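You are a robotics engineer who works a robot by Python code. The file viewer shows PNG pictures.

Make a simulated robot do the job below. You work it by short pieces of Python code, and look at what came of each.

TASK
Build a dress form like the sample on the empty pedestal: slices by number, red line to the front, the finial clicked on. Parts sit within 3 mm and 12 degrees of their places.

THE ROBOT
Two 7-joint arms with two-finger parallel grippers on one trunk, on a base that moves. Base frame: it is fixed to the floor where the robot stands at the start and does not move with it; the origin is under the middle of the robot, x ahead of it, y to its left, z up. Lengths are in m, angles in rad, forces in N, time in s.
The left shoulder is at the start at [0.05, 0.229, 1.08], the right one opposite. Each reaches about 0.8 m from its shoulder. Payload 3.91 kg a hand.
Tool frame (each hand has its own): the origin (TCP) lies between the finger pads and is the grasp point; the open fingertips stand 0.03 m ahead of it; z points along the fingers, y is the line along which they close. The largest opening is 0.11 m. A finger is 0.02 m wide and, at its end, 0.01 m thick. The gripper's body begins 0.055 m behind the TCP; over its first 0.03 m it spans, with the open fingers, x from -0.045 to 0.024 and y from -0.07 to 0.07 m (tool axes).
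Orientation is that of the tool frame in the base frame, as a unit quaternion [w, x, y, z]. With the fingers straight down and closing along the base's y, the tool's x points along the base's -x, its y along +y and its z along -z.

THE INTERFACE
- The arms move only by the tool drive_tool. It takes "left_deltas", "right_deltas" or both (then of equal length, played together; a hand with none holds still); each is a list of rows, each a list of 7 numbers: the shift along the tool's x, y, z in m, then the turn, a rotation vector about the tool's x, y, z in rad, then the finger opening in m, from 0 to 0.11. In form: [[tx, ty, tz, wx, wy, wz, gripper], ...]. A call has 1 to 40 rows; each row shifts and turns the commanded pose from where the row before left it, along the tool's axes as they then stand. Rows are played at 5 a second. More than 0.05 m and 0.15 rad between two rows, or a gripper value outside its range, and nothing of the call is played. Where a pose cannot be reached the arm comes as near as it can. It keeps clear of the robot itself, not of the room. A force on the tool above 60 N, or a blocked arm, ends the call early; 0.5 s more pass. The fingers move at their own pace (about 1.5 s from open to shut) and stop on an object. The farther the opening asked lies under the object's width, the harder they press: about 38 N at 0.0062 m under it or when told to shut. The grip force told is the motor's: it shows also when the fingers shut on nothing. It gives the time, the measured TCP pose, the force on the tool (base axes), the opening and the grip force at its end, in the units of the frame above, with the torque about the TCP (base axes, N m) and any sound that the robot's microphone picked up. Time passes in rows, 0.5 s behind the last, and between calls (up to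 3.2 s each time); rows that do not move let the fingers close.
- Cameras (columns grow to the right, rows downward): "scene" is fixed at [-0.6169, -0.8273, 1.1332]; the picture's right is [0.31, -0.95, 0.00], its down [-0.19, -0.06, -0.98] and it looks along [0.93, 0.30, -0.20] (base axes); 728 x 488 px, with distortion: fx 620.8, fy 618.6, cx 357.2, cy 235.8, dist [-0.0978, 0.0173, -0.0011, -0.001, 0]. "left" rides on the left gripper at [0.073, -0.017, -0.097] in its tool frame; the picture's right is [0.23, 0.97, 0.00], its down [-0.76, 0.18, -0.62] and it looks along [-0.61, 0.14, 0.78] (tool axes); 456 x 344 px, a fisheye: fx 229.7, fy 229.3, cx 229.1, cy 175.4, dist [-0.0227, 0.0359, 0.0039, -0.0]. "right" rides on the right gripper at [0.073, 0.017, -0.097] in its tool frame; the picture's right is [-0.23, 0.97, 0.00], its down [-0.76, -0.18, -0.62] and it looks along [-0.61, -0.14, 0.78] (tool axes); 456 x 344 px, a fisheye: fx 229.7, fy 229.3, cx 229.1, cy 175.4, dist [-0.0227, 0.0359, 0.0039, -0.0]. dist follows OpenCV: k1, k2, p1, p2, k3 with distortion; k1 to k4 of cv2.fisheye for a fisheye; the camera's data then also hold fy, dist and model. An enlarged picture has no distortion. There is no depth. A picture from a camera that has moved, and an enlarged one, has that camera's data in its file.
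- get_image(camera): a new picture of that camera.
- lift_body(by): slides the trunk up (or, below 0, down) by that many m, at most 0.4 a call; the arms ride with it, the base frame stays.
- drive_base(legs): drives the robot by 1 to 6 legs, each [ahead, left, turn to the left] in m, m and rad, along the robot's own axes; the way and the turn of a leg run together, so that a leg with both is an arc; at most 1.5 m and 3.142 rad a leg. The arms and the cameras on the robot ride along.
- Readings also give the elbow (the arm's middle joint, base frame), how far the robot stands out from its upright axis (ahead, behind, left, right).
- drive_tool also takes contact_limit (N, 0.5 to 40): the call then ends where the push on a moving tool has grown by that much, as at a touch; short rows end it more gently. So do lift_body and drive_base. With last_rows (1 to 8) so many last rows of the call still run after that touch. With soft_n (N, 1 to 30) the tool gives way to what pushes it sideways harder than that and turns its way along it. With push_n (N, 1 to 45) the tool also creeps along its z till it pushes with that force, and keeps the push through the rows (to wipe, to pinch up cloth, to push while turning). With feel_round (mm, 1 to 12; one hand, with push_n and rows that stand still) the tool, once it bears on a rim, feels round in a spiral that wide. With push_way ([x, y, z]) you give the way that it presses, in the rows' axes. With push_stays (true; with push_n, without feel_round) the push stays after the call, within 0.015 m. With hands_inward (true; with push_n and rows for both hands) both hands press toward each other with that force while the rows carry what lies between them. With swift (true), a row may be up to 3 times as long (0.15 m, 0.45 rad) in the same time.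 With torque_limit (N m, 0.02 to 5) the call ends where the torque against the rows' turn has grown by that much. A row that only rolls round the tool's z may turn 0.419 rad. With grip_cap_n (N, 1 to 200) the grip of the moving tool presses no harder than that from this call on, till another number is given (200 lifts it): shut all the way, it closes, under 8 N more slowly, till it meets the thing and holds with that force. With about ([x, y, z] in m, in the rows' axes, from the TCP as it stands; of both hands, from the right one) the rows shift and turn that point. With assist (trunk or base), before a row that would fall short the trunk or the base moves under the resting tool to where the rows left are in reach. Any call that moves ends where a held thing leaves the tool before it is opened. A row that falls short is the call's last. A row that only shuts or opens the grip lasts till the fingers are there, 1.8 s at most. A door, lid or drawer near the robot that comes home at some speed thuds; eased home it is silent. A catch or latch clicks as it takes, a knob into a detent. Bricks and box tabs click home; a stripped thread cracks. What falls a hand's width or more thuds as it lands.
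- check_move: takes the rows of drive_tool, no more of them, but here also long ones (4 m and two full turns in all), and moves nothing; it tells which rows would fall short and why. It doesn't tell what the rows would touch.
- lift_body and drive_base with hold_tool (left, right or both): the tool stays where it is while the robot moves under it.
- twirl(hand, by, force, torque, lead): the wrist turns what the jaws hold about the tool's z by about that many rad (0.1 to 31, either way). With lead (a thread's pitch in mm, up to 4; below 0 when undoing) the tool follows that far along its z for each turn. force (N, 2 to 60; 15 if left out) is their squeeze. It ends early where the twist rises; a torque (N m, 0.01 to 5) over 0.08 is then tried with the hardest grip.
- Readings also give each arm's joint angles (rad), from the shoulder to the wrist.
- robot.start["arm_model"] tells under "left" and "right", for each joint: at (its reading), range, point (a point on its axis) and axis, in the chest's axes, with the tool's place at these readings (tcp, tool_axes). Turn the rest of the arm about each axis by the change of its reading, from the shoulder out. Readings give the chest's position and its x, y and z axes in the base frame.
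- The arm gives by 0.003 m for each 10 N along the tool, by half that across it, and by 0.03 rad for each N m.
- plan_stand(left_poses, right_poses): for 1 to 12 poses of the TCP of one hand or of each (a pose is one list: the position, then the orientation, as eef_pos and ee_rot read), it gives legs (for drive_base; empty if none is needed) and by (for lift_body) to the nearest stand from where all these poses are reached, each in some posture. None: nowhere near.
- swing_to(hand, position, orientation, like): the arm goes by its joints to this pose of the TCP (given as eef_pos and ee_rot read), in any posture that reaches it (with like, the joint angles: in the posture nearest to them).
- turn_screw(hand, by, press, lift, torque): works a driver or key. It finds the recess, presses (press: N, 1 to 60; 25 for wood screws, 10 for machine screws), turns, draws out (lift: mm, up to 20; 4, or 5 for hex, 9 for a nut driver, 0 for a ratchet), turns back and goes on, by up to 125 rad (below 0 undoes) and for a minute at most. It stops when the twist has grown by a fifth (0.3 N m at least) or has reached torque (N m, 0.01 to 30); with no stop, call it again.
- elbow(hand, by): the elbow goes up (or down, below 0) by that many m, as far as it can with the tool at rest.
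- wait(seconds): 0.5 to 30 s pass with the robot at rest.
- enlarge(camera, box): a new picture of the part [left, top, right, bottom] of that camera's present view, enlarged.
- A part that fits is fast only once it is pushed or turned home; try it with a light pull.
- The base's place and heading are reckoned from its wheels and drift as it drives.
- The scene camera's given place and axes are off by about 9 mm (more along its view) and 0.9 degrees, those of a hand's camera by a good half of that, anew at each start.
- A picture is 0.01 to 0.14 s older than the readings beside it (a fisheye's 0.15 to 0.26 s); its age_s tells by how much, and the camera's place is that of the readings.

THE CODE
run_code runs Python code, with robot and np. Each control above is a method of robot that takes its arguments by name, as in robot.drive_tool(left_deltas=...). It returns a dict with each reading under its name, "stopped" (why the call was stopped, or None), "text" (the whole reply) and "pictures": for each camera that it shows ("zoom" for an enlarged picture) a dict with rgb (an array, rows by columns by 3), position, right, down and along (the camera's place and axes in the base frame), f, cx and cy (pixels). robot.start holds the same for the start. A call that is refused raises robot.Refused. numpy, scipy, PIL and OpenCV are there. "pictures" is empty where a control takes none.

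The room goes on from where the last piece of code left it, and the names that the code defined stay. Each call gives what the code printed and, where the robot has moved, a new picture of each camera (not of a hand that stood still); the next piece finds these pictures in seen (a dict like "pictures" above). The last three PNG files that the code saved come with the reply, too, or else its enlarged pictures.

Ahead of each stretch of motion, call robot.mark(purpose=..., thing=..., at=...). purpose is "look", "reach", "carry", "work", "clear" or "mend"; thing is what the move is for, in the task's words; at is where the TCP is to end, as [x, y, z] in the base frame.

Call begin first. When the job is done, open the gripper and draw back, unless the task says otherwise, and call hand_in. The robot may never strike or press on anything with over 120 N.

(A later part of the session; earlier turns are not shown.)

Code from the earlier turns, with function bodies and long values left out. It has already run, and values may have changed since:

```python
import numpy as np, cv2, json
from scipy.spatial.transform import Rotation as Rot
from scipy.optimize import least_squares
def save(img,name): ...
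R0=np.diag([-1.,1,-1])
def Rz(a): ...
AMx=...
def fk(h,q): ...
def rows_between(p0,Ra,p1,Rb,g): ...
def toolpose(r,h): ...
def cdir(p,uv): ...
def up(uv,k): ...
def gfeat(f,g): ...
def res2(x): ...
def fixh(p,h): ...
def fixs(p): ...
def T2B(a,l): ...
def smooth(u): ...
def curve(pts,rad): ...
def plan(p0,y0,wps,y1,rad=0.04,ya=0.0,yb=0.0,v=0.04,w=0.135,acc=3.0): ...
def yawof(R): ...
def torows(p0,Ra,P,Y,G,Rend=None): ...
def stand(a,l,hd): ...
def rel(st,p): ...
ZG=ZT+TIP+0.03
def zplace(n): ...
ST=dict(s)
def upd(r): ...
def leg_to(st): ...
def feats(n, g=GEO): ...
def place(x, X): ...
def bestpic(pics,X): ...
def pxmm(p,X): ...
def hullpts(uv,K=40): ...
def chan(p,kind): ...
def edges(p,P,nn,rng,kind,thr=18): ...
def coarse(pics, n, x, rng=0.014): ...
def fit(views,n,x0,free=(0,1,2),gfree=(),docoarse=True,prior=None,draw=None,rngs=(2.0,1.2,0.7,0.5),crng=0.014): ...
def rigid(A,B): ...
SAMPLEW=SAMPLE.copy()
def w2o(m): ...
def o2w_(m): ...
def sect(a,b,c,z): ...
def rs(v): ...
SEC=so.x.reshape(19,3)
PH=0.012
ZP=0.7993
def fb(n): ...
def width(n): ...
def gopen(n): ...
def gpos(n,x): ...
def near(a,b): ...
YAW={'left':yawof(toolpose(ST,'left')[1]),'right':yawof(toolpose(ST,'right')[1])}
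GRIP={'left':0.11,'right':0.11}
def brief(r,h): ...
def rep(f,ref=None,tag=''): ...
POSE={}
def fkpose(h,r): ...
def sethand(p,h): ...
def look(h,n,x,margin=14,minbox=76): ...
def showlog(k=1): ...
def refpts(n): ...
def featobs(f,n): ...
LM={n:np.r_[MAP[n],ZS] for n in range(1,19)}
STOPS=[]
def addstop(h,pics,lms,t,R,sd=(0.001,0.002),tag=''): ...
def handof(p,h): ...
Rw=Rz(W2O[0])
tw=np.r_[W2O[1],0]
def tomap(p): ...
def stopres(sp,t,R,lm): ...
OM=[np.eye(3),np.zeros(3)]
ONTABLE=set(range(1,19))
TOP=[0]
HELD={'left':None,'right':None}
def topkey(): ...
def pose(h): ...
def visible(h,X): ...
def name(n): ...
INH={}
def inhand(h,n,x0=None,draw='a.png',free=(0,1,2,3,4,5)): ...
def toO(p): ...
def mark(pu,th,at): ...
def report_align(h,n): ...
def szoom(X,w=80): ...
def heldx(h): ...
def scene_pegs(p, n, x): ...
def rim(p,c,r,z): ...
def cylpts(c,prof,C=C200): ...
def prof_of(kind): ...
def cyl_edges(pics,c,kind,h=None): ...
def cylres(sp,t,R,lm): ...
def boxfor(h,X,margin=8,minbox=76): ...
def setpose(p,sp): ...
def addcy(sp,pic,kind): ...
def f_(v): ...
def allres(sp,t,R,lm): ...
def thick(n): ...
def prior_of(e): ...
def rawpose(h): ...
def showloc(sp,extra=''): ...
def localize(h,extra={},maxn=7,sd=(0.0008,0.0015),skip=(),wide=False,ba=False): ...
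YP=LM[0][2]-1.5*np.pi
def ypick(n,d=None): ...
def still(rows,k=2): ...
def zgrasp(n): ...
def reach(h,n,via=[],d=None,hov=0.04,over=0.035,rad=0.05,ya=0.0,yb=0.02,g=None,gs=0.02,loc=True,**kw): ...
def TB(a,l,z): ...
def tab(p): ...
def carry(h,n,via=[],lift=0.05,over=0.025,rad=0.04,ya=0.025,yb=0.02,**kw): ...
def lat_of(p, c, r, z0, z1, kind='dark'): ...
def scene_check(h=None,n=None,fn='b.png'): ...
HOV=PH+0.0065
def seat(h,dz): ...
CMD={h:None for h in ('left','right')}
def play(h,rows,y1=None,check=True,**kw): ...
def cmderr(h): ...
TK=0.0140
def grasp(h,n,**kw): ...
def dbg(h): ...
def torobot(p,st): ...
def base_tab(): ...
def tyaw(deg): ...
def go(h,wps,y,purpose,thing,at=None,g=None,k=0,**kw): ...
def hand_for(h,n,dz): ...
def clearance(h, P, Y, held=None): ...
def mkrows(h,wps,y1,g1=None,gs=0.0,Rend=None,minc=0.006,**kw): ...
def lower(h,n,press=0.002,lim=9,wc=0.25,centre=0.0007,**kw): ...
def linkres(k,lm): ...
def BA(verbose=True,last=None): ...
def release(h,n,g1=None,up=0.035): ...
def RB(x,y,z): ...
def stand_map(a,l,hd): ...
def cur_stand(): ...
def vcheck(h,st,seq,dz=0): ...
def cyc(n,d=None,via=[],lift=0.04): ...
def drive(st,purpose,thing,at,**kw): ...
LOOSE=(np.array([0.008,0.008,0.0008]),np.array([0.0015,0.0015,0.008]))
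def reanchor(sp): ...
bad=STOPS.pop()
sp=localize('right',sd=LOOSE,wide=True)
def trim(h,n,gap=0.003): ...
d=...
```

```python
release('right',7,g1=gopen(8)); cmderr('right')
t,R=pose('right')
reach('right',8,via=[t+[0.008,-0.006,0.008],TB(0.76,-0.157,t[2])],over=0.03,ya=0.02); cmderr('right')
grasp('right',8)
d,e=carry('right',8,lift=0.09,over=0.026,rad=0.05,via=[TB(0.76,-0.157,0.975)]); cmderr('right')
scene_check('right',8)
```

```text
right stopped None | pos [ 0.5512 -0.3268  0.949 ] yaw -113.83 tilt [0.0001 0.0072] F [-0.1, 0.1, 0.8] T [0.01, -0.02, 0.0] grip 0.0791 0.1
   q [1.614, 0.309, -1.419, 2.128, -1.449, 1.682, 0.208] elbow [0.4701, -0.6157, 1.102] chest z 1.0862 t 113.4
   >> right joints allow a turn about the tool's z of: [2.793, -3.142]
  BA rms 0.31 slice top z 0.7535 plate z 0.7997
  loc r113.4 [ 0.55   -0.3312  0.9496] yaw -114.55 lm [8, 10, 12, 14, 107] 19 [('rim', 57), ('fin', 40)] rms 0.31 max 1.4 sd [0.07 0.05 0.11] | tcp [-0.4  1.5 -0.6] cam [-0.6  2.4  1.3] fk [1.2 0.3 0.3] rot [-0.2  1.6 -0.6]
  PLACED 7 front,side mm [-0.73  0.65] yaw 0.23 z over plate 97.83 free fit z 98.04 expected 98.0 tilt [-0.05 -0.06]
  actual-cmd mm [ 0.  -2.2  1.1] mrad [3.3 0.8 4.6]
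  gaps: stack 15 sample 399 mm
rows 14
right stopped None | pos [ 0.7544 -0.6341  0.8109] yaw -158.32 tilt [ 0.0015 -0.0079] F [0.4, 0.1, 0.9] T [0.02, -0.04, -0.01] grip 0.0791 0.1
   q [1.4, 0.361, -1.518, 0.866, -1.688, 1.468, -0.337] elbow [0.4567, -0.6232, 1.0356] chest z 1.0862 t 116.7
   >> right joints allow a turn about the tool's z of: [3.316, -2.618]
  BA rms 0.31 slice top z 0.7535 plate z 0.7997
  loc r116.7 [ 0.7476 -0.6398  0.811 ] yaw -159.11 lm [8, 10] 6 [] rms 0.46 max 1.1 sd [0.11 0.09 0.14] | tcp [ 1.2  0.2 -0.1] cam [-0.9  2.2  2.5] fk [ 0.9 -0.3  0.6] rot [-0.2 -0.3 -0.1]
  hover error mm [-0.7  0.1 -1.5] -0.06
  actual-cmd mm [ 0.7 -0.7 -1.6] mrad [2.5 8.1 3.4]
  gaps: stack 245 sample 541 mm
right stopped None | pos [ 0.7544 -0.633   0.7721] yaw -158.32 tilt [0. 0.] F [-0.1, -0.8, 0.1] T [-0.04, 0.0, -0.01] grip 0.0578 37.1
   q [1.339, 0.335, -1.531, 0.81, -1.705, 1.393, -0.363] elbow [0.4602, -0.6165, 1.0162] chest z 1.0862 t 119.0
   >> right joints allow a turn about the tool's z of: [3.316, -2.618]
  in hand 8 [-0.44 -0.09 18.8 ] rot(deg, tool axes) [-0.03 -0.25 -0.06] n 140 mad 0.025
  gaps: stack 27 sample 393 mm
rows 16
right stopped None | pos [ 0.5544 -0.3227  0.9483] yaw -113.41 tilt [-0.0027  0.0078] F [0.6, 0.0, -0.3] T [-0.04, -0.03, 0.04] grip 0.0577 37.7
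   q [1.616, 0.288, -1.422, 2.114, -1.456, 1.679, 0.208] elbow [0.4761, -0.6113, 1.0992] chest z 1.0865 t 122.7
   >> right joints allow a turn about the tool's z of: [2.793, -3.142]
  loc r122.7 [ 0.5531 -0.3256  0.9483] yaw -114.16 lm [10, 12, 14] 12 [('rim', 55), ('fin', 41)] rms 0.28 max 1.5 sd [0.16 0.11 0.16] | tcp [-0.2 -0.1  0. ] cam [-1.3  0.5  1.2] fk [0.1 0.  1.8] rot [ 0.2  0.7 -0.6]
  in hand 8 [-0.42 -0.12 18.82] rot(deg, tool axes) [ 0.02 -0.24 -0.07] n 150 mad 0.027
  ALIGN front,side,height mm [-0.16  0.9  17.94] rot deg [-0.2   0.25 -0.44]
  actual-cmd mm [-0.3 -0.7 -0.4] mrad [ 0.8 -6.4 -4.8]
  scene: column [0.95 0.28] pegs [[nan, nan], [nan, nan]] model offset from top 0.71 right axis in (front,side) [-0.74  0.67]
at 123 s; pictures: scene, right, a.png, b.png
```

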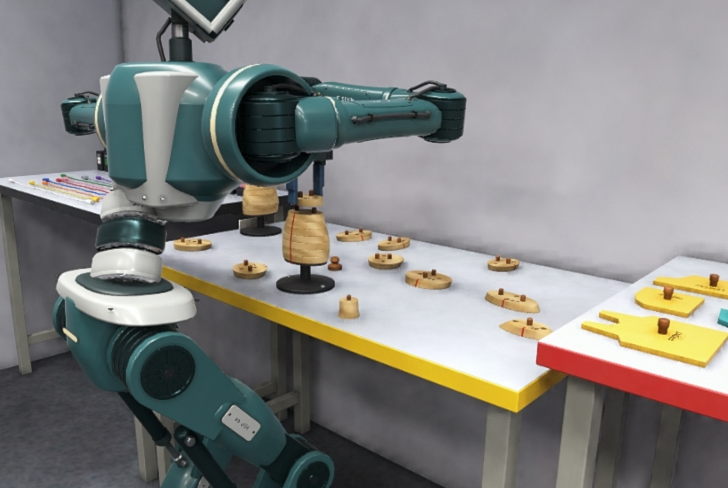

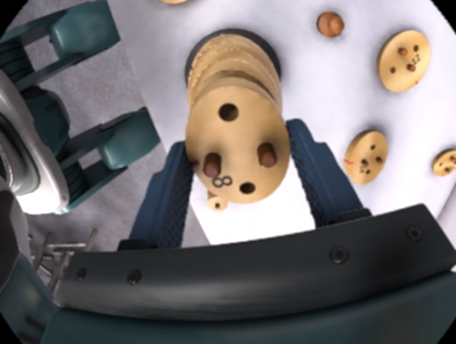

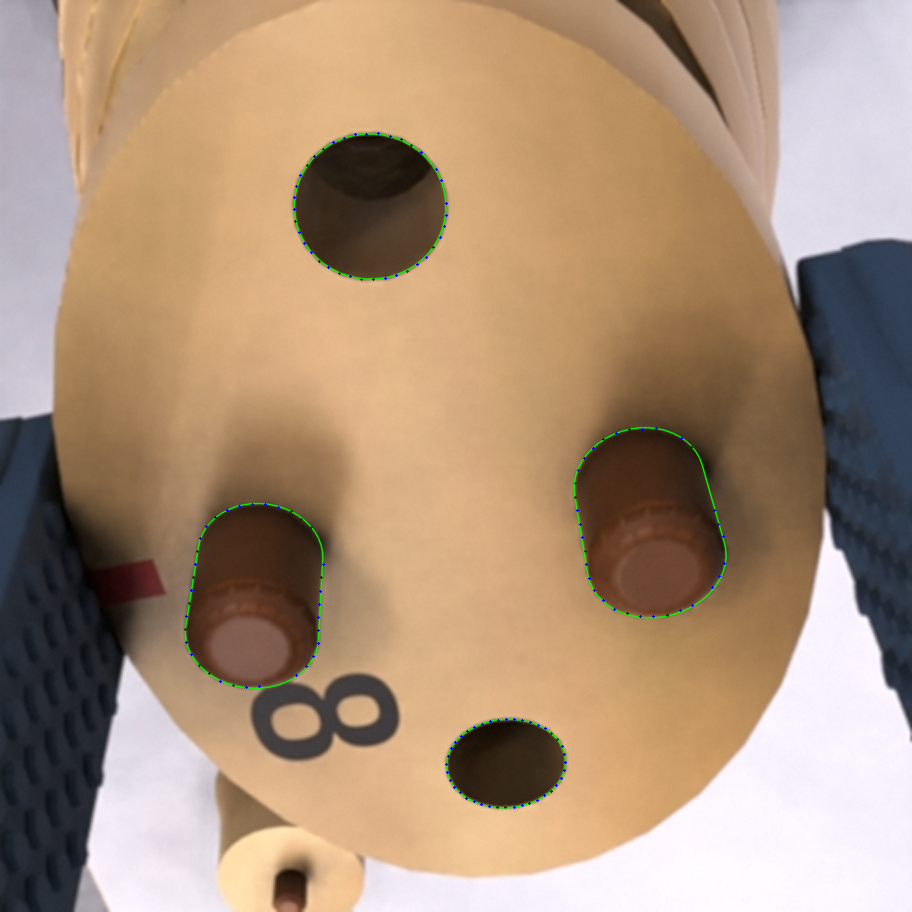

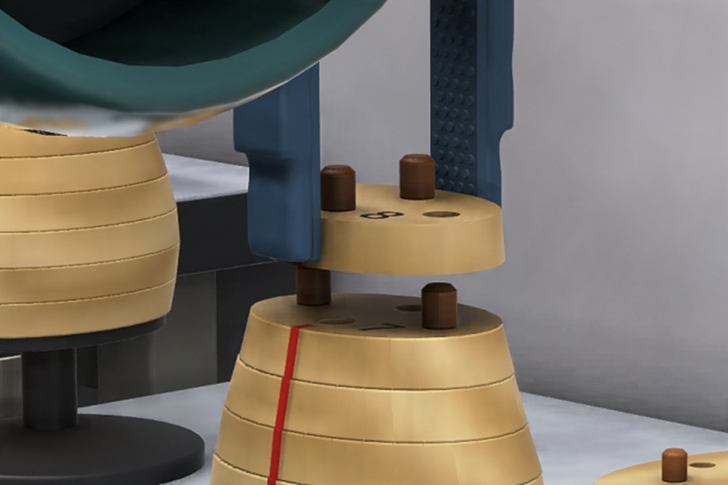

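```python
d,e=lower('right',8)
scene_check('right',8)
if abs(d[2])<0.0007: release('right',8,g1=gopen(10)); cmderr('right')
```

```text
right stopped None | pos [ 0.5564 -0.3208  0.9292] yaw -112.84 tilt [0.     0.0072] F [-0.3, 0.5, 2.3] T [0.08, 0.09, -0.01] grip 0.0577 37.5
   q [1.595, 0.286, -1.47, 2.122, -1.497, 1.644, 0.202] elbow [0.4751, -0.6094, 1.0959] chest z 1.0869 t 124.9
   >> right joints allow a turn about the tool's z of: [2.793, -3.142]
  loc r124.9 [ 0.5528 -0.3237  0.9302] yaw -113.66 lm [12, 14] 8 [('rim', 58), ('fin', 47)] rms 0.33 max 1.4 sd [0.22 0.16 0.25] | tcp [ 2.  -0.1 -1. ] cam [-0.5  1.5  1.8] fk [-0.6 -0.   1.3] rot [-0.2  2.1  0.3]
  in hand 8 [-0.33 -0.11 18.84] rot(deg, tool axes) [ 0.03 -0.56 -0.05] n 149 mad 0.031
  ALIGN front,side,height mm [ 0.89 -0.75 -0.1 ] rot deg [0.1  0.13 0.03]
  scene: column [0.9  0.22] pegs [[nan, nan], [nan, nan]] model offset from top -1.2 right axis in (front,side) [-0.74  0.67]
right stopped None | pos [ 0.5545 -0.3205  0.9635] yaw -112.84 tilt [0.     0.0072] F [-0.1, 0.2, -0.1] T [0.01, -0.02, -0.01] grip 0.0874 0.2
   q [1.651, 0.281, -1.401, 2.105, -1.41, 1.688, 0.202] elbow [0.4756, -0.6082, 1.1155] chest z 1.0869 t 126.9
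   >> right joints allow a turn about the tool's z of: [2.793, -3.142]
  BA rms 0.31 slice top z 0.7535 plate z 0.7997
  loc r126.9 [ 0.5523 -0.3235  0.9632] yaw -113.66 lm [10, 12, 108] 12 [('rim', 59), ('fin', 42)] rms 0.26 max 1.5 sd [0.08 0.07 0.14] | tcp [ 0.6 -0.   0.3] cam [-3.   1.3  0.5] fk [-0.5 -0.   2. ] rot [ 0.4  0.1 -0.2]
  PLACED 8 front,side mm [-0.1  -0.31] yaw 0.27 z over plate 111.81 free fit z 111.73 expected 112.0 tilt [ 0.18 -0.05]
  actual-cmd mm [-1.  -0.  -0.4] mrad [ 1.8 -4.1 -0.8]
at 127 s; pictures: scene, right, b.png, a.png
```

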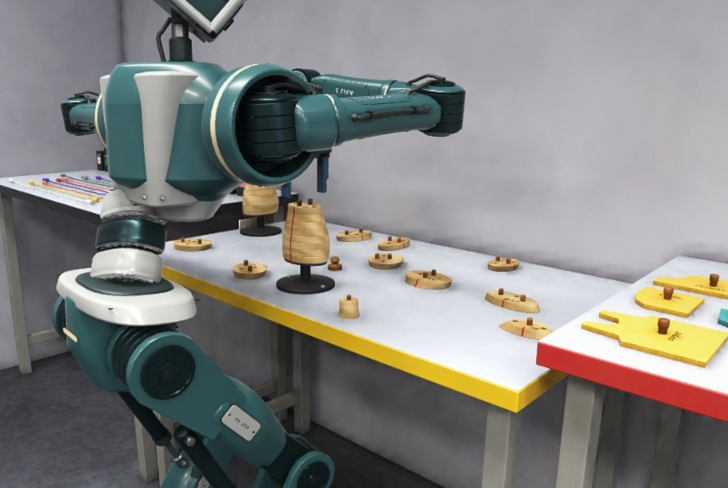

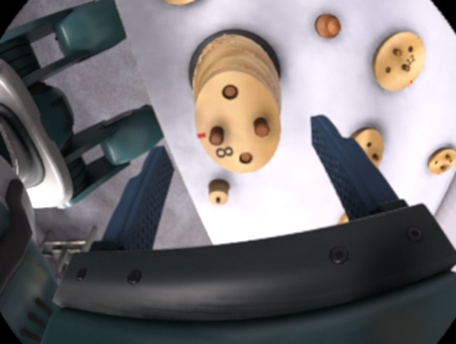

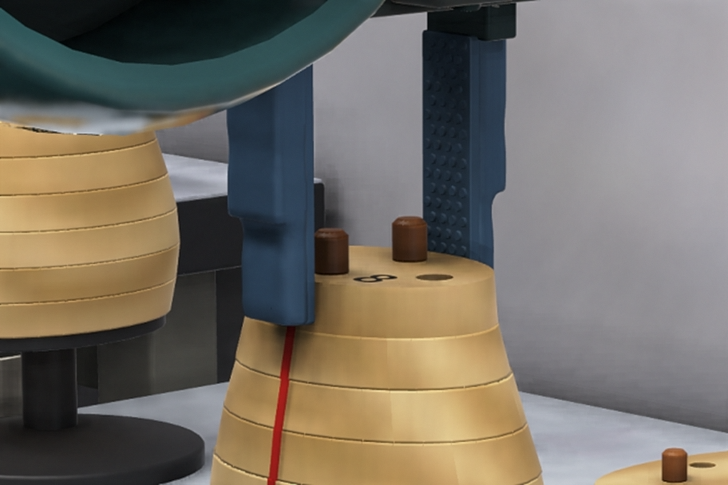

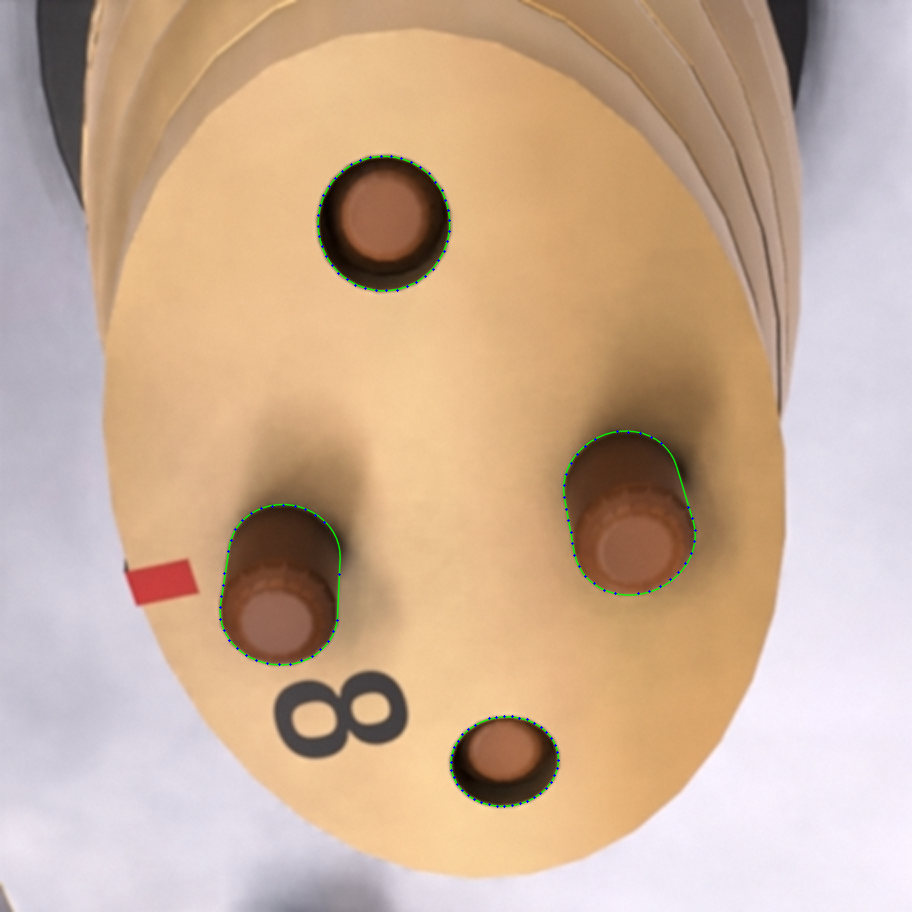

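```python
def torows(p0,Ra,P,Y,G,Rend=None):
    rows=[]; N=len(P); y0=yawof(Ra); e0=Rot.from_matrix((Rz(y0)@R0).T@Ra).as_rotvec(); e1=np.zeros(3) if Rend is None else np.array(Rend)
    big=np.linalg.norm(e1-e0)>0.05
    for i in range(N):
        f=smooth((i+1-TBL[0]*N)/(TBL[1]*N-TBL[0]*N)) if big else min(1,(i+1)/min(N,4)); Rb=Rz(Y[i])@R0@Rot.from_rotvec(e0*(1-f)+e1*f).as_matrix()
        rows.append([float(a) for a in rows_between(p0,Ra,P[i],Rb,G[i])]); p0,Ra=P[i],Rb
    return rows
TBL=[0.0,0.8]
def ik(h,pt,Rt,q0,swiv):
    # pt,Rt in the chest frame; swiv: elbow's angle up from level about the shoulder-wrist line
    def r_(q):
        p,R,pts,_=fk(h,q); a=pts[5]-pts[1]; a/=np.linalg.norm(a); e=pts[3]-pts[1]; e-=a*(e@a); u=np.array([0,0,1.])-a*a[2]; u/=np.linalg.norm(u); o=np.cross(u,a)*(1 if h=='left' else -1)
        return np.r_[(p-pt)*10,Rot.from_matrix(R@Rt.T).as_rotvec(),np.arctan2(e@u,e@o)-swiv]
    so=least_squares(r_,np.clip(q0,AMx[h]['rng'][:,0]+1e-3,AMx[h]['rng'][:,1]-1e-3),bounds=AMx[h]['rng'].T); return so.x,np.abs(so.fun).max()
def armgap(h,st,cz,q):
    p,R,pts,_=fk(h,q); Wp=pts@Rz(st[2]).T+[st[0],st[1],cz]; out=[]
    sam=Rw[:2,:2]@SAMPLEW+tw[:2]
    segs=[(Wp[1]+(Wp[3]-Wp[1])*u,0.1 if u<0.1 else 0.06 if u<0.4 else 0.04 if u<0.85 else 0.062) for u in np.linspace(0,1,14)]+[(Wp[3]+(Wp[5]-Wp[3])*u,0.06 if u<0.15 else 0.04 if u<0.6 else 0.031 if u<0.9 else 0.042) for u in np.linspace(0,1,16)]
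    for c,top in [(LM[0][:2],TOP[0]),(sam,20)]:
        S=np.vstack([sect(*SEC[k],ZP+k*TK) for k in range(min(top,18)+1)]+([sect(0.018,0.018,0,z) for z in (1.07,1.09,1.115)] if top>18 else []))@Rz(LM[0][2]).T+[c[0],c[1],0]
        out.append(min(np.linalg.norm(S-x,axis=1).min()-r for x,r in segs))
    return np.round(out,3),Wp
LEAN=np.array([0,0.24,0]); L=stand_map(0.335,-0.075,-35)
y9=ypick(9); Rt=Rz(y9)@R0@Rot.from_rotvec(LEAN).as_matrix()
for zz in (0.812,0.772):
  for sw in (-0.3,0,0.5):
    pt=np.r_[LM[9][:2],zz-0.03]-Rt@[0,0,0.03]
    q,er=ik('left',Rz(-L[2])@(pt-[L[0],L[1],1.085]),Rz(-L[2])@Rt,ST['left_joint angles'],sw); print(zz,sw,np.round(q,2),round(er,4),armgap('left',L,1.085,q)[0])
p9=np.r_[LM[9][:2],ZG]-Rt@[0,0,0.03]+[0,0,-0.03]
print(vcheck('left',L,[(TB(0.99,0.24,0.86),y9,LEAN),(p9+[0,0,0.04],y9,LEAN),(p9,y9,LEAN),(p9+[0,0,0.05],y9,LEAN),(TB(0.97,0.22,0.88),y9,LEAN),(TB(0.77,0.0,0.98),YP,LEAN)]))
R2=stand_map(0.332,-0.137,30)
print(vcheck('left',R2,[(TB(0.7,0.25,0.98),YP,LEAN),(TB(0.77,0.0,0.98),YP,LEAN),(TB(0.63,-0.075,0.985),YP,LEAN),(TB(0.63,-0.075,0.94),YP,LEAN)]))
print(vcheck('right',R2,[(TB(0.85,-0.28,0.95),ypick(10))]+cyc(10,via=[(TB(0.78,-0.16,1.0),YP+0.3)])))
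print(tab(LM[9]),tab(LM[10]))
```

```text
0.812 -0.3 [ 0.44  1.27 -0.26  0.92  0.99 -1.54 -1.66] 0.0 [0.133 0.027]
0.812 0 [ 0.71  1.38 -0.79  0.92  1.26 -1.42 -1.6 ] 0.0 [0.135 0.021]
0.812 0.5 [ 1.91  1.37 -2.42  0.92  1.7  -1.19 -1.58] 0.0 [0.136 0.028]
0.772 -0.3 [ 0.43  1.21 -0.27  0.85  0.97 -1.46 -1.68] 0.0 [0.132 0.038]
0.772 0 [ 0.62  1.31 -0.73  0.85  1.23 -1.35 -1.62] 0.0 [0.134 0.032]
0.772 0.5 [ 1.49  1.35 -2.04  0.85  1.68 -1.14 -1.59] 0.0 [0.136 0.03 ]
every row is in reach
left hand would fall short: row 3, 4 (row 3: the arm would meet the other arm; short by 0.131 m and 0.0 rad; the last pose is in reach with the trunk moved by 0.15 m; with assist the robot looks for a place from which the rows are in reach)
every row is in reach
[1.033 0.343] [ 1.054 -0.29 ]
at 127 s; pictures: scene
```

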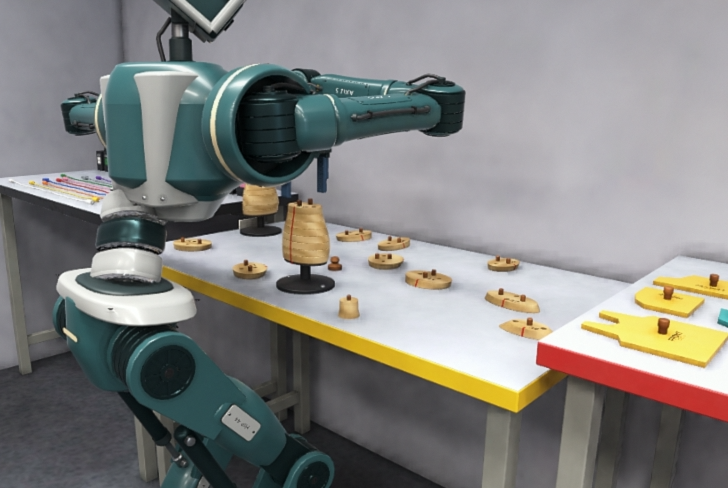

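```python
t,R=pose('right'); hd=base_tab()[1]
go('right',[t+[0.004,-0.008,0.006],RB(0.42,-0.40,0.96)],ypick(10)-np.radians(30-hd),'reach','slice 10',ya=0.04)
for ln in (0.24,0.32):
  for l_,hd_ in [(-0.075,-35),(-0.11,-35),(-0.137,-35),(-0.137,-38),(-0.11,-30)]:
    L=stand_map(0.335,l_,hd_); Rt=Rz(y9)@R0@Rot.from_rotvec([0,ln,0]).as_matrix(); o=[]
    for zz in (0.812,0.772):
        pt=np.r_[LM[9][:2],zz-0.03]-Rt@[0,0,0.03]
        q,er=ik('left',Rz(-L[2])@(pt-[L[0],L[1],1.085]),Rz(-L[2])@Rt,ST['left_joint angles'],0.0); o+=[round(q[3],2),round(er,3),armgap('left',L,1.085,q)[0]]
    print(ln,l_,hd_,o)
  e_=np.array([0,ln,0]); print(vcheck('left',R2,[(TB(0.7,0.25,0.98),YP,e_),(TB(0.77,0.0,0.98),YP,e_),(TB(0.63,-0.075,0.985),YP,e_),(TB(0.63,-0.075,0.94),YP,e_)]))
```

```text
gaps: stack 23 sample 395 mm
rows 14
right stopped None | pos [ 0.4892 -0.7307  0.962 ] yaw -62.26 tilt [ 0.0007 -0.0027] F [0.0, -0.5, 0.0] T [0.03, 0.03, 0.01] grip 0.0874 0.1
   q [1.487, 1.293, -1.264, 1.794, -1.546, 1.798, -2.021] elbow [0.197, -0.7205, 1.0829] chest z 1.0871 t 130.2
   >> right joints allow a turn about the tool's z of: [4.887, -0.873]
0.24 -0.075 -35 [np.float64(0.92), np.float64(0.0), array([0.135, 0.021]), np.float64(0.85), np.float64(0.0), array([0.134, 0.032])]
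0.24 -0.11 -35 [np.float64(0.79), np.float64(0.0), array([0.117, 0.038]), np.float64(0.71), np.float64(0.0), array([0.115, 0.048])]
0.24 -0.137 -35 [np.float64(0.66), np.float64(0.0), array([0.105, 0.053]), np.float64(0.55), np.float64(0.0), array([0.104, 0.064])]
0.24 -0.137 -38 [np.float64(0.69), np.float64(0.0), array([0.099, 0.053]), np.float64(0.59), np.float64(0.0), array([0.097, 0.064])]
0.24 -0.11 -30 [np.float64(0.71), np.float64(0.0), array([0.129, 0.039]), np.float64(0.62), np.float64(0.0), array([0.127, 0.05 ])]
every row is in reach
0.32 -0.075 -35 [np.float64(0.98), np.float64(0.0), array([0.135, 0.031]), np.float64(0.91), np.float64(0.0), array([0.134, 0.041])]
0.32 -0.11 -35 [np.float64(0.87), np.float64(0.0), array([0.117, 0.046]), np.float64(0.79), np.float64(0.0), array([0.115, 0.056])]
0.32 -0.137 -35 [np.float64(0.76), np.float64(0.0), array([0.106, 0.06 ]), np.float64(0.67), np.float64(0.0), array([0.104, 0.07 ])]
0.32 -0.137 -38 [np.float64(0.79), np.float64(0.0), array([0.1 , 0.06]), np.float64(0.71), np.float64(0.0), array([0.098, 0.071])]
0.32 -0.11 -30 [np.float64(0.8), np.float64(0.0), array([0.129, 0.047]), np.float64(0.71), np.float64(0.0), array([0.127, 0.058])]
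every row is in reach
at 130 s; pictures: scene, right
```

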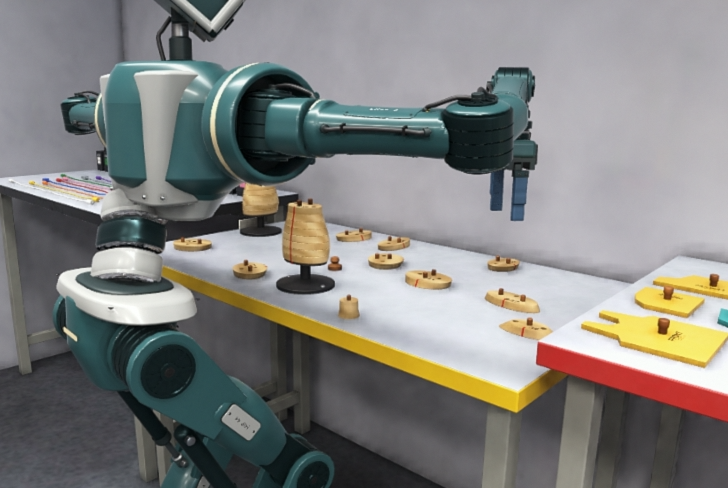

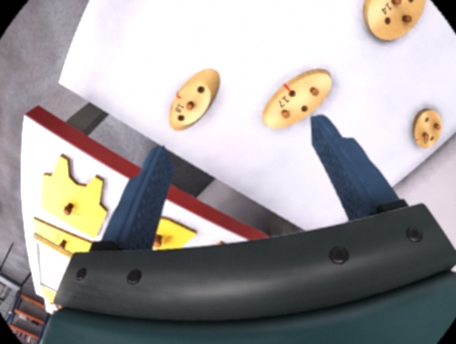

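```python
L=stand_map(0.335,-0.13,-34)
r=drive(L,'reach','slice 9',np.r_[LM[9][:2],ZG]); print(base_tab(),tab(pose('left')[0]),tab(pose('right')[0]))
y9=ypick(9)
go('left',[TB(0.93,0.16,0.90),TB(1.0,0.275,0.835)],y9,'reach','slice 9',at=np.r_[LM[9][:2],ZG],Rend=LEAN,k=2,rad=0.08)
sp=localize('left',sd=LOOSE,wide=True); reanchor(sp)
print(armgap('left',cur_stand(),ST['chest position'][2],ST['left_joint angles'])[0],tab(OM[0]@ST['left_elbow']+OM[1]))
```

```text
leg [0.024675270399115927, -0.0781088490842553, -0.5361956553979086]
stopped in leg 1: the robot was blocked (the scanner: something stands in the base's way); the commanded pose is now the measured one [0.2767, -0.2366, -0.802] t 136.0 ['stops so far: 1', "stopped in leg 1: the robot was blocked (the scanner: something stands in the base's way); the commanded pose is now the measured one"]
(array([ 0.341, -0.102]), np.float64(-22.415042309818265)) [0.765 0.133] [ 0.575 -0.633]
  gaps: stack 149 sample 46 mm
rows 11
left stopped None | pos [ 1.0313 -0.1561  0.8329] yaw -122.79 tilt [0.0075 0.2418] F [0.6, 0.2, -0.1] T [-0.01, -0.02, 0.01] grip 0.0802 0.1
   q [1.435, 1.192, -1.588, 1.101, 1.353, -1.463, -1.4] elbow [0.7697, -0.0147, 1.0627] chest z 1.0807 t 138.7
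   >> left joints allow a turn about the tool's z of: [1.571, -4.363]
   >> stops so far: 1
  loc l138.7 [ 1.0323 -0.1765  0.8335] yaw -124.37 lm [9] 3 [] rms 0.74 max 1.9 sd [0.3  0.26 0.52] | tcp [-0.5 11.3 -0.6] cam [-2.2 10.5  0.2] fk [-1.2 14.2 -0.4] rot [-0.1  0.  15.4]
  odometry off by [  1.3 -12.5   0.3] -0.89 -> stand (array([ 0.341, -0.103]), np.float64(-23.30015787273954))
[0.148 0.066] [0.711 0.292]
at 139 s; pictures: scene, right, left, 586_zoom.png
```

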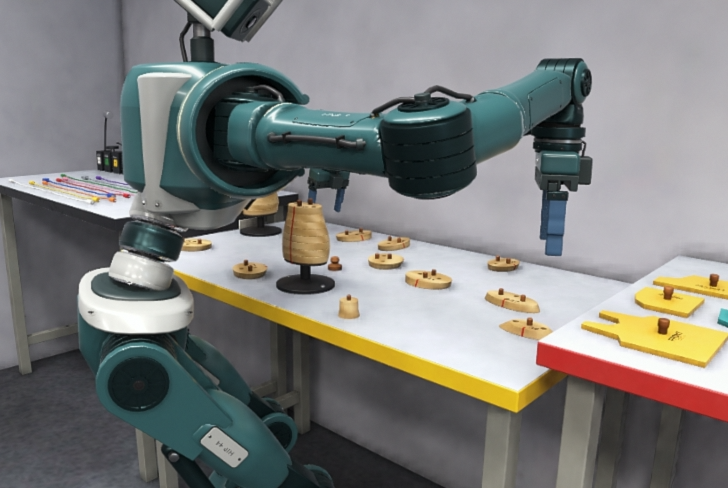

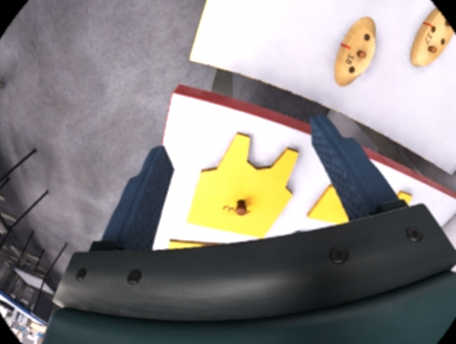

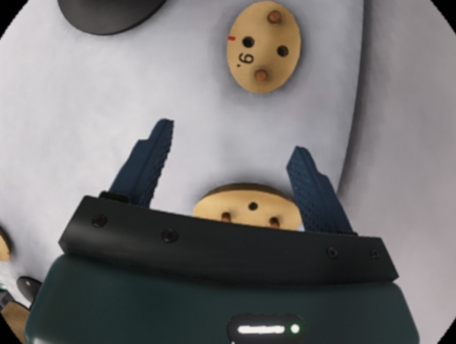

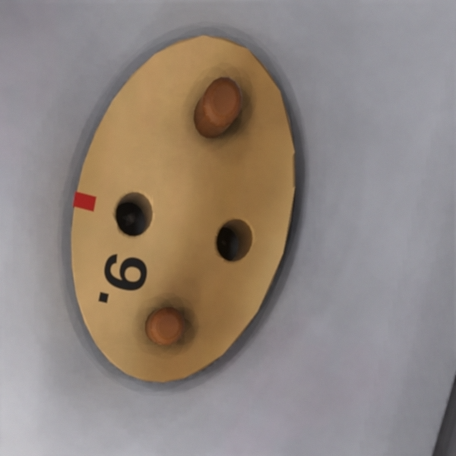

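```python
def lean_pose(n,dz,tipz=0.0045):
    y=ypick(n); Rt=Rz(y)@R0@Rot.from_rotvec(LEAN).as_matrix(); g=gpos(n,LM[n]); zt=LM[n][3]-TK
    return np.r_[g,zt+0.010+dz]-Rt@[0,0,0.03-(0.010-tipz)/np.cos(LEAN[1])],y,Rt
st=cur_stand()
for dz in (0.03,0):
    pt,y,Rt=lean_pose(9,dz); q,er=ik('left',Rz(-st[2])@(pt-[st[0],st[1],1.081]),Rz(-st[2])@Rt,ST['left_joint angles'],0.0); print(np.round(q,2),round(er,4),armgap('left',st,1.081,q)[0])
pt,y,Rt=lean_pose(9,0.034)
go('left',[pt+[0,0,0.012],pt],y,'reach','slice 9',at=lean_pose(9,0)[0],Rend=LEAN,k=2,rad=0.03,v=0.025)
sp=localize('left',sd=LOOSE,wide=True,ba=True); reanchor(sp); print(np.round((pose('left')[0]-pt)*1e3,1))
print(armgap('left',cur_stand(),ST['chest position'][2],ST['left_joint angles'])[0])
p=szoom(np.r_[Rw[:2,:2]@SAMPLEW+tw[:2],0.9],240); save(p['rgb'],'b.png')
```

```text
[ 1.26  1.07 -1.34  0.65  1.28 -1.38 -1.72] 0.0 [0.145 0.037]
[ 1.18  1.02 -1.29  0.57  1.27 -1.32 -1.74] 0.0 [0.143 0.046]
  gaps: stack 376 sample 40 mm
rows 7
left stopped None | pos [ 1.0849 -0.0968  0.8106] yaw -121.66 tilt [-0.0028  0.2395] F [-0.4, -0.2, 0.3] T [0.01, -0.03, -0.01] grip 0.0802 0.1
   q [1.354, 1.079, -1.545, 0.646, 1.401, -1.346, -1.71] elbow [0.7785, -0.0492, 1.0465] chest z 1.0807 t 140.6
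   >> left joints allow a turn about the tool's z of: [1.222, -4.712]
   >> stops so far: 1
  BA rms 0.31 slice top z 0.7535 plate z 0.7997
  loc l140.6 [ 1.0878 -0.1189  0.8095] yaw -123.23 lm [9] 4 [] rms 0.41 max 0.9 sd [0.1  0.15 0.42] | tcp [ 0.5 -1.   1.1] cam [-0.4 -3.1  0.1] fk [ 0.   2.5 -0.8] rot [ 0.1  0.1 -0. ]
  odometry off by [-0.  -0.2  0.1] 0.0 -> stand (array([ 0.341, -0.103]), np.float64(-23.297841050176043))
[1.4 0.2 2.3]
[0.145 0.033]
at 141 s; pictures: scene, left, b.png
```

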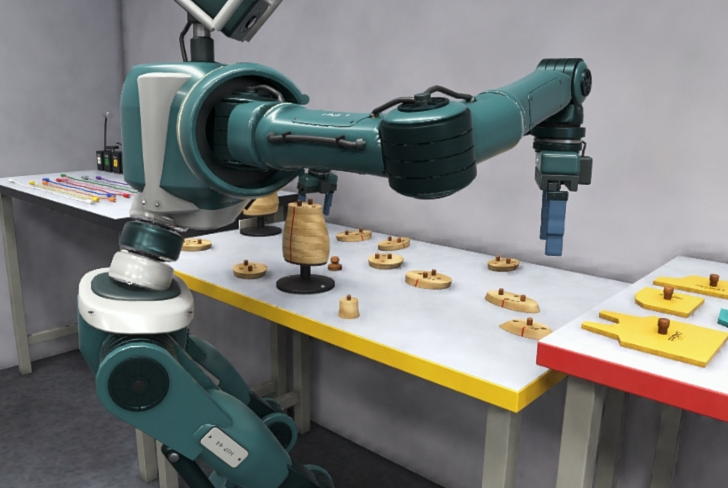

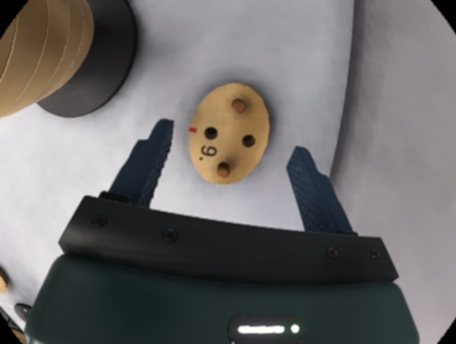

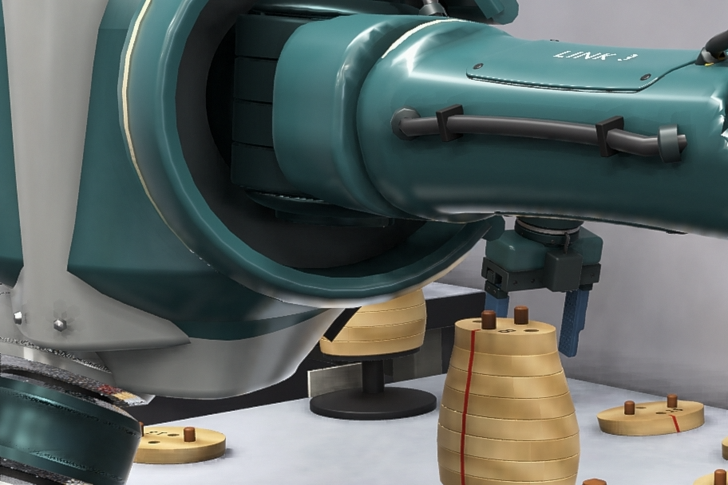

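```python
h='left'; pt,y,Rt=lean_pose(9,0.0); CMD[h]=pose(h)
rows,P,Y=mkrows(h,[pt+[0,0,0.018],pt],y,Rend=LEAN,rad=0.012,v=0.02); mark('reach','slice 9',pt)
r=play(h,rows+[[0.,0,0,0,0,0,0.0]]*2,y); assert not r['stopped']
HELD[h]=9; ONTABLE.discard(9); inhand(h,9,LM[9]); assert abs(r['left_grip_width']-width(9))<0.006
t,R=pose(h); pt,y,e=hand_for(h,9,HOV); print(np.round(e,3))
hold=TB(0.76,0.0,pt[2]+0.02)
rows,P,Y=mkrows(h,[t+[0,0,0.025],TB(0.99,0.23,0.845),hold],y,Rend=e,rad=0.05,ya=0.04)
mark('carry','slice 9',pt-[0,0,HOV]); r=play(h,rows,y)
```

```text
gaps: stack 440 sample 36 mm
left stopped None | pos [ 1.0819 -0.0972  0.7717] yaw -121.66 tilt [-0.0056  0.2402] F [0.3, 0.2, 0.6] T [-0.01, -0.04, 0.03] grip 0.0601 37.6
   q [1.264, 1.035, -1.527, 0.578, 1.429, -1.271, -1.726] elbow [0.7763, -0.0576, 1.0296] chest z 1.0807 t 142.8
   >> left joints allow a turn about the tool's z of: [1.222, -4.712]
   >> stops so far: 1
  in hand 9 [ 0.94  0.83 19.27] rot(deg, tool axes) [ -0.22 -14.05  -0.02] n 90 mad 0.044
[ 0.004  0.245 -0.   ]
  gaps: stack 86 sample 35 mm
left stopped None | pos [ 0.7039 -0.3022  0.9843] yaw -112.52 tilt [0.0065 0.2431] F [-0.2, 0.7, -0.8] T [-0.02, -0.02, -0.04] grip 0.0601 37.6
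   q [1.957, 1.025, -1.695, 2.154, 1.848, -1.878, -0.033] elbow [0.7709, -0.0586, 1.1452] chest z 1.0797 t 146.5
   >> left joints allow a turn about the tool's z of: [2.967, -3.142]
   >> stops so far: 1
at 146 s; pictures: scene, left, a.png
```

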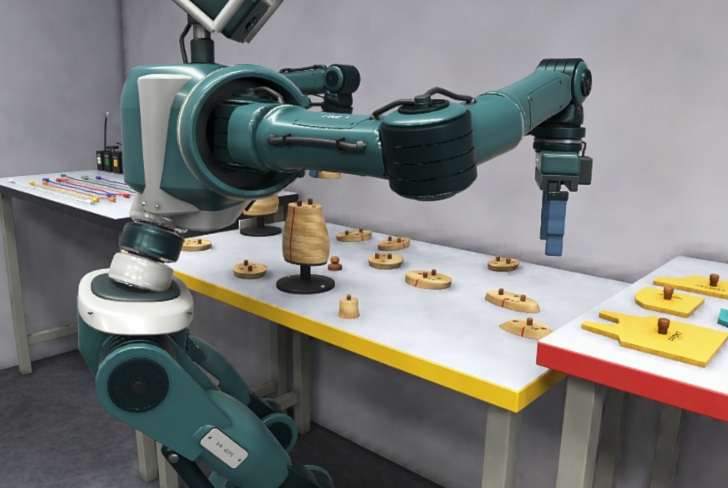

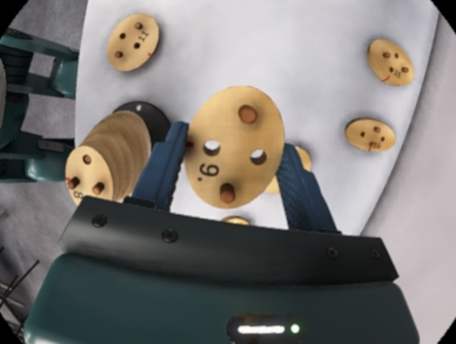

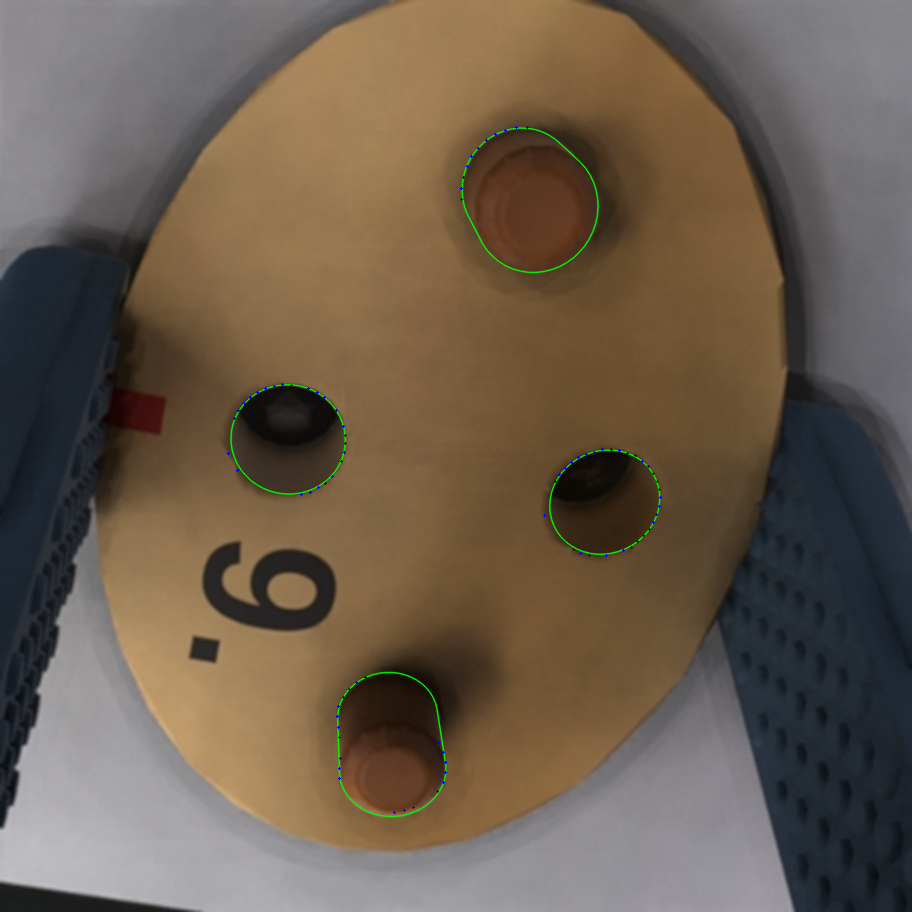

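```python
d,e=carry('left',9,lift=0,over=0.018,rad=0.04,ya=0,yb=0); cmderr('left')
scene_check('left',9)
```

```text
gaps: stack 23 sample 275 mm
rows 8
left stopped None | pos [ 0.5536 -0.3218  0.9618] yaw -112.11 tilt [0.0061 0.2459] F [0.0, 0.2, -0.7] T [-0.01, -0.01, 0.01] grip 0.0601 37.4
   q [1.941, 0.641, -1.655, 2.375, 2.009, -1.663, 0.552] elbow [0.7654, -0.173, 1.1724] chest z 1.0817 t 148.5
   >> left joints allow a turn about the tool's z of: [3.665, -3.142]
   >> stops so far: 1
  loc l148.5 [ 0.5505 -0.3289  0.9607] yaw -113.8 lm [11, 12, 16] 11 [('fin', 42)] rms 0.52 max 2.0 sd [0.12 0.38 0.17] | tcp [ 0.4 -1.2  1.1] cam [-0.2 -4.   0.1] fk [ 1.1 -0.1  1.2] rot [-2.4  0.6  3. ]
  in hand 9 [ 0.87  0.79 19.03] rot(deg, tool axes) [  0.19 -13.71   0.06] n 118 mad 0.044
  ALIGN front,side,height mm [-0.35  0.11 16.96] rot deg [-0.47 -0.5  -0.19]
  actual-cmd mm [-1.   2.3 -2.4] mrad [-0.6 -0.6 -4.4]
  scene: column [1.03 0.33] pegs [[1.14, -0.12], [nan, nan]] model offset from top 0.5 right axis in (front,side) [-0.74  0.67]
at 149 s; pictures: scene, left, a.png, b.png
```

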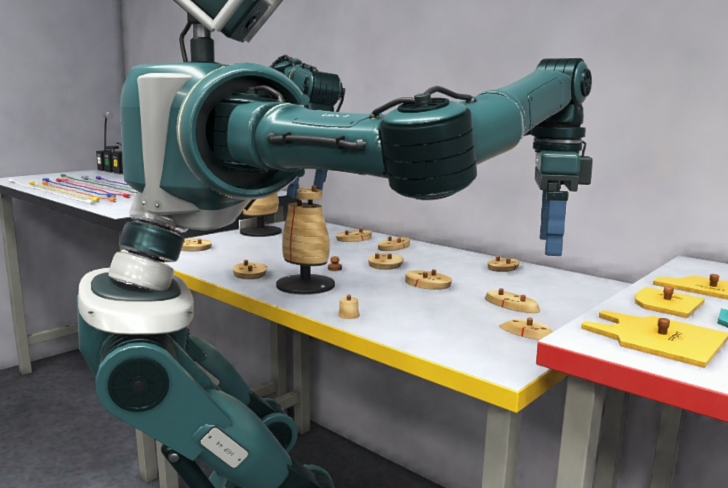

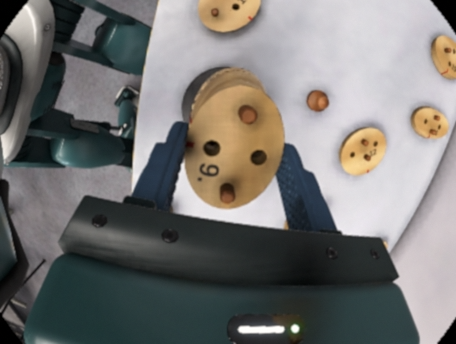

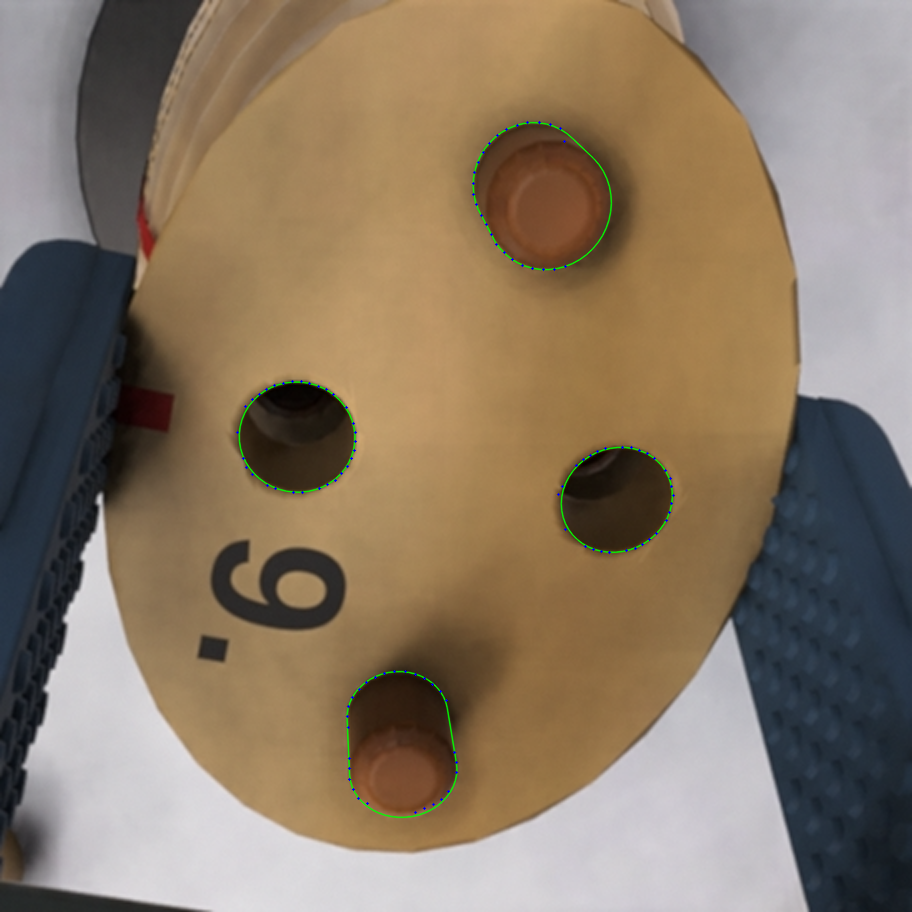

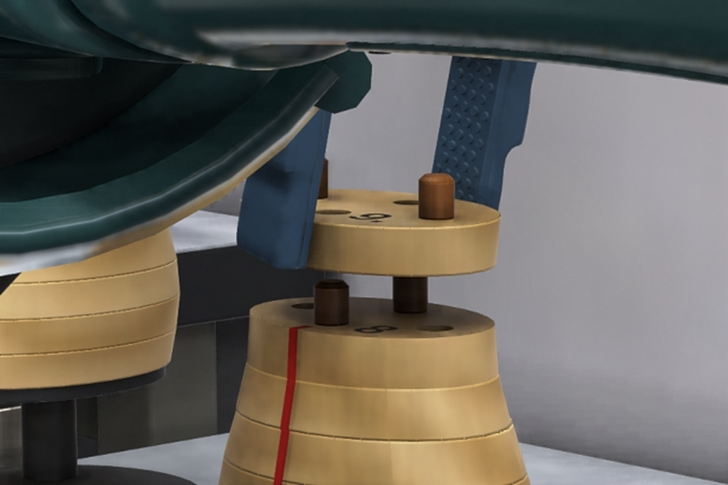

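```python
CMD['left']=None
d,e=lower('left',9)
scene_check('left',9)
if abs(d[2])<0.0008: release('left',9,g1=0.085); cmderr('left')
```

```text
left stopped None | pos [ 0.5528 -0.3212  0.9444] yaw -111.76 tilt [-0.0013  0.2413] F [0.4, 1.2, 6.1] T [-0.06, -0.03, -0.03] grip 0.0601 37.9
   q [1.904, 0.634, -1.688, 2.393, 1.946, -1.639, 0.574] elbow [0.7697, -0.1768, 1.1651] chest z 1.0818 t 150.7
   >> left joints allow a turn about the tool's z of: [3.665, -3.142]
   >> stops so far: 1
  loc l150.7 [ 0.55   -0.3284  0.9431] yaw -113.71 lm [12, 16] 8 [('fin', 44)] rms 0.59 max 3.3 sd [0.13 0.33 0.47] | tcp [ 0.1 -1.1  1.3] cam [-1.3 -4.2  1.6] fk [0.9 0.  1.2] rot [-1.8 -2.   4.9]
  in hand 9 [ 0.78  0.79 19.21] rot(deg, tool axes) [  0.16 -13.8    0.11] n 130 mad 0.045
  ALIGN front,side,height mm [ 0.16  0.01 -0.87] rot deg [-0.14 -0.19 -0.19]
  scene: column [0.99 0.27] pegs [[1.32, -0.13], [nan, nan]] model offset from top -0.06 right axis in (front,side) [-0.74  0.67]
at 151 s; pictures: scene, left, a.png, b.png
```

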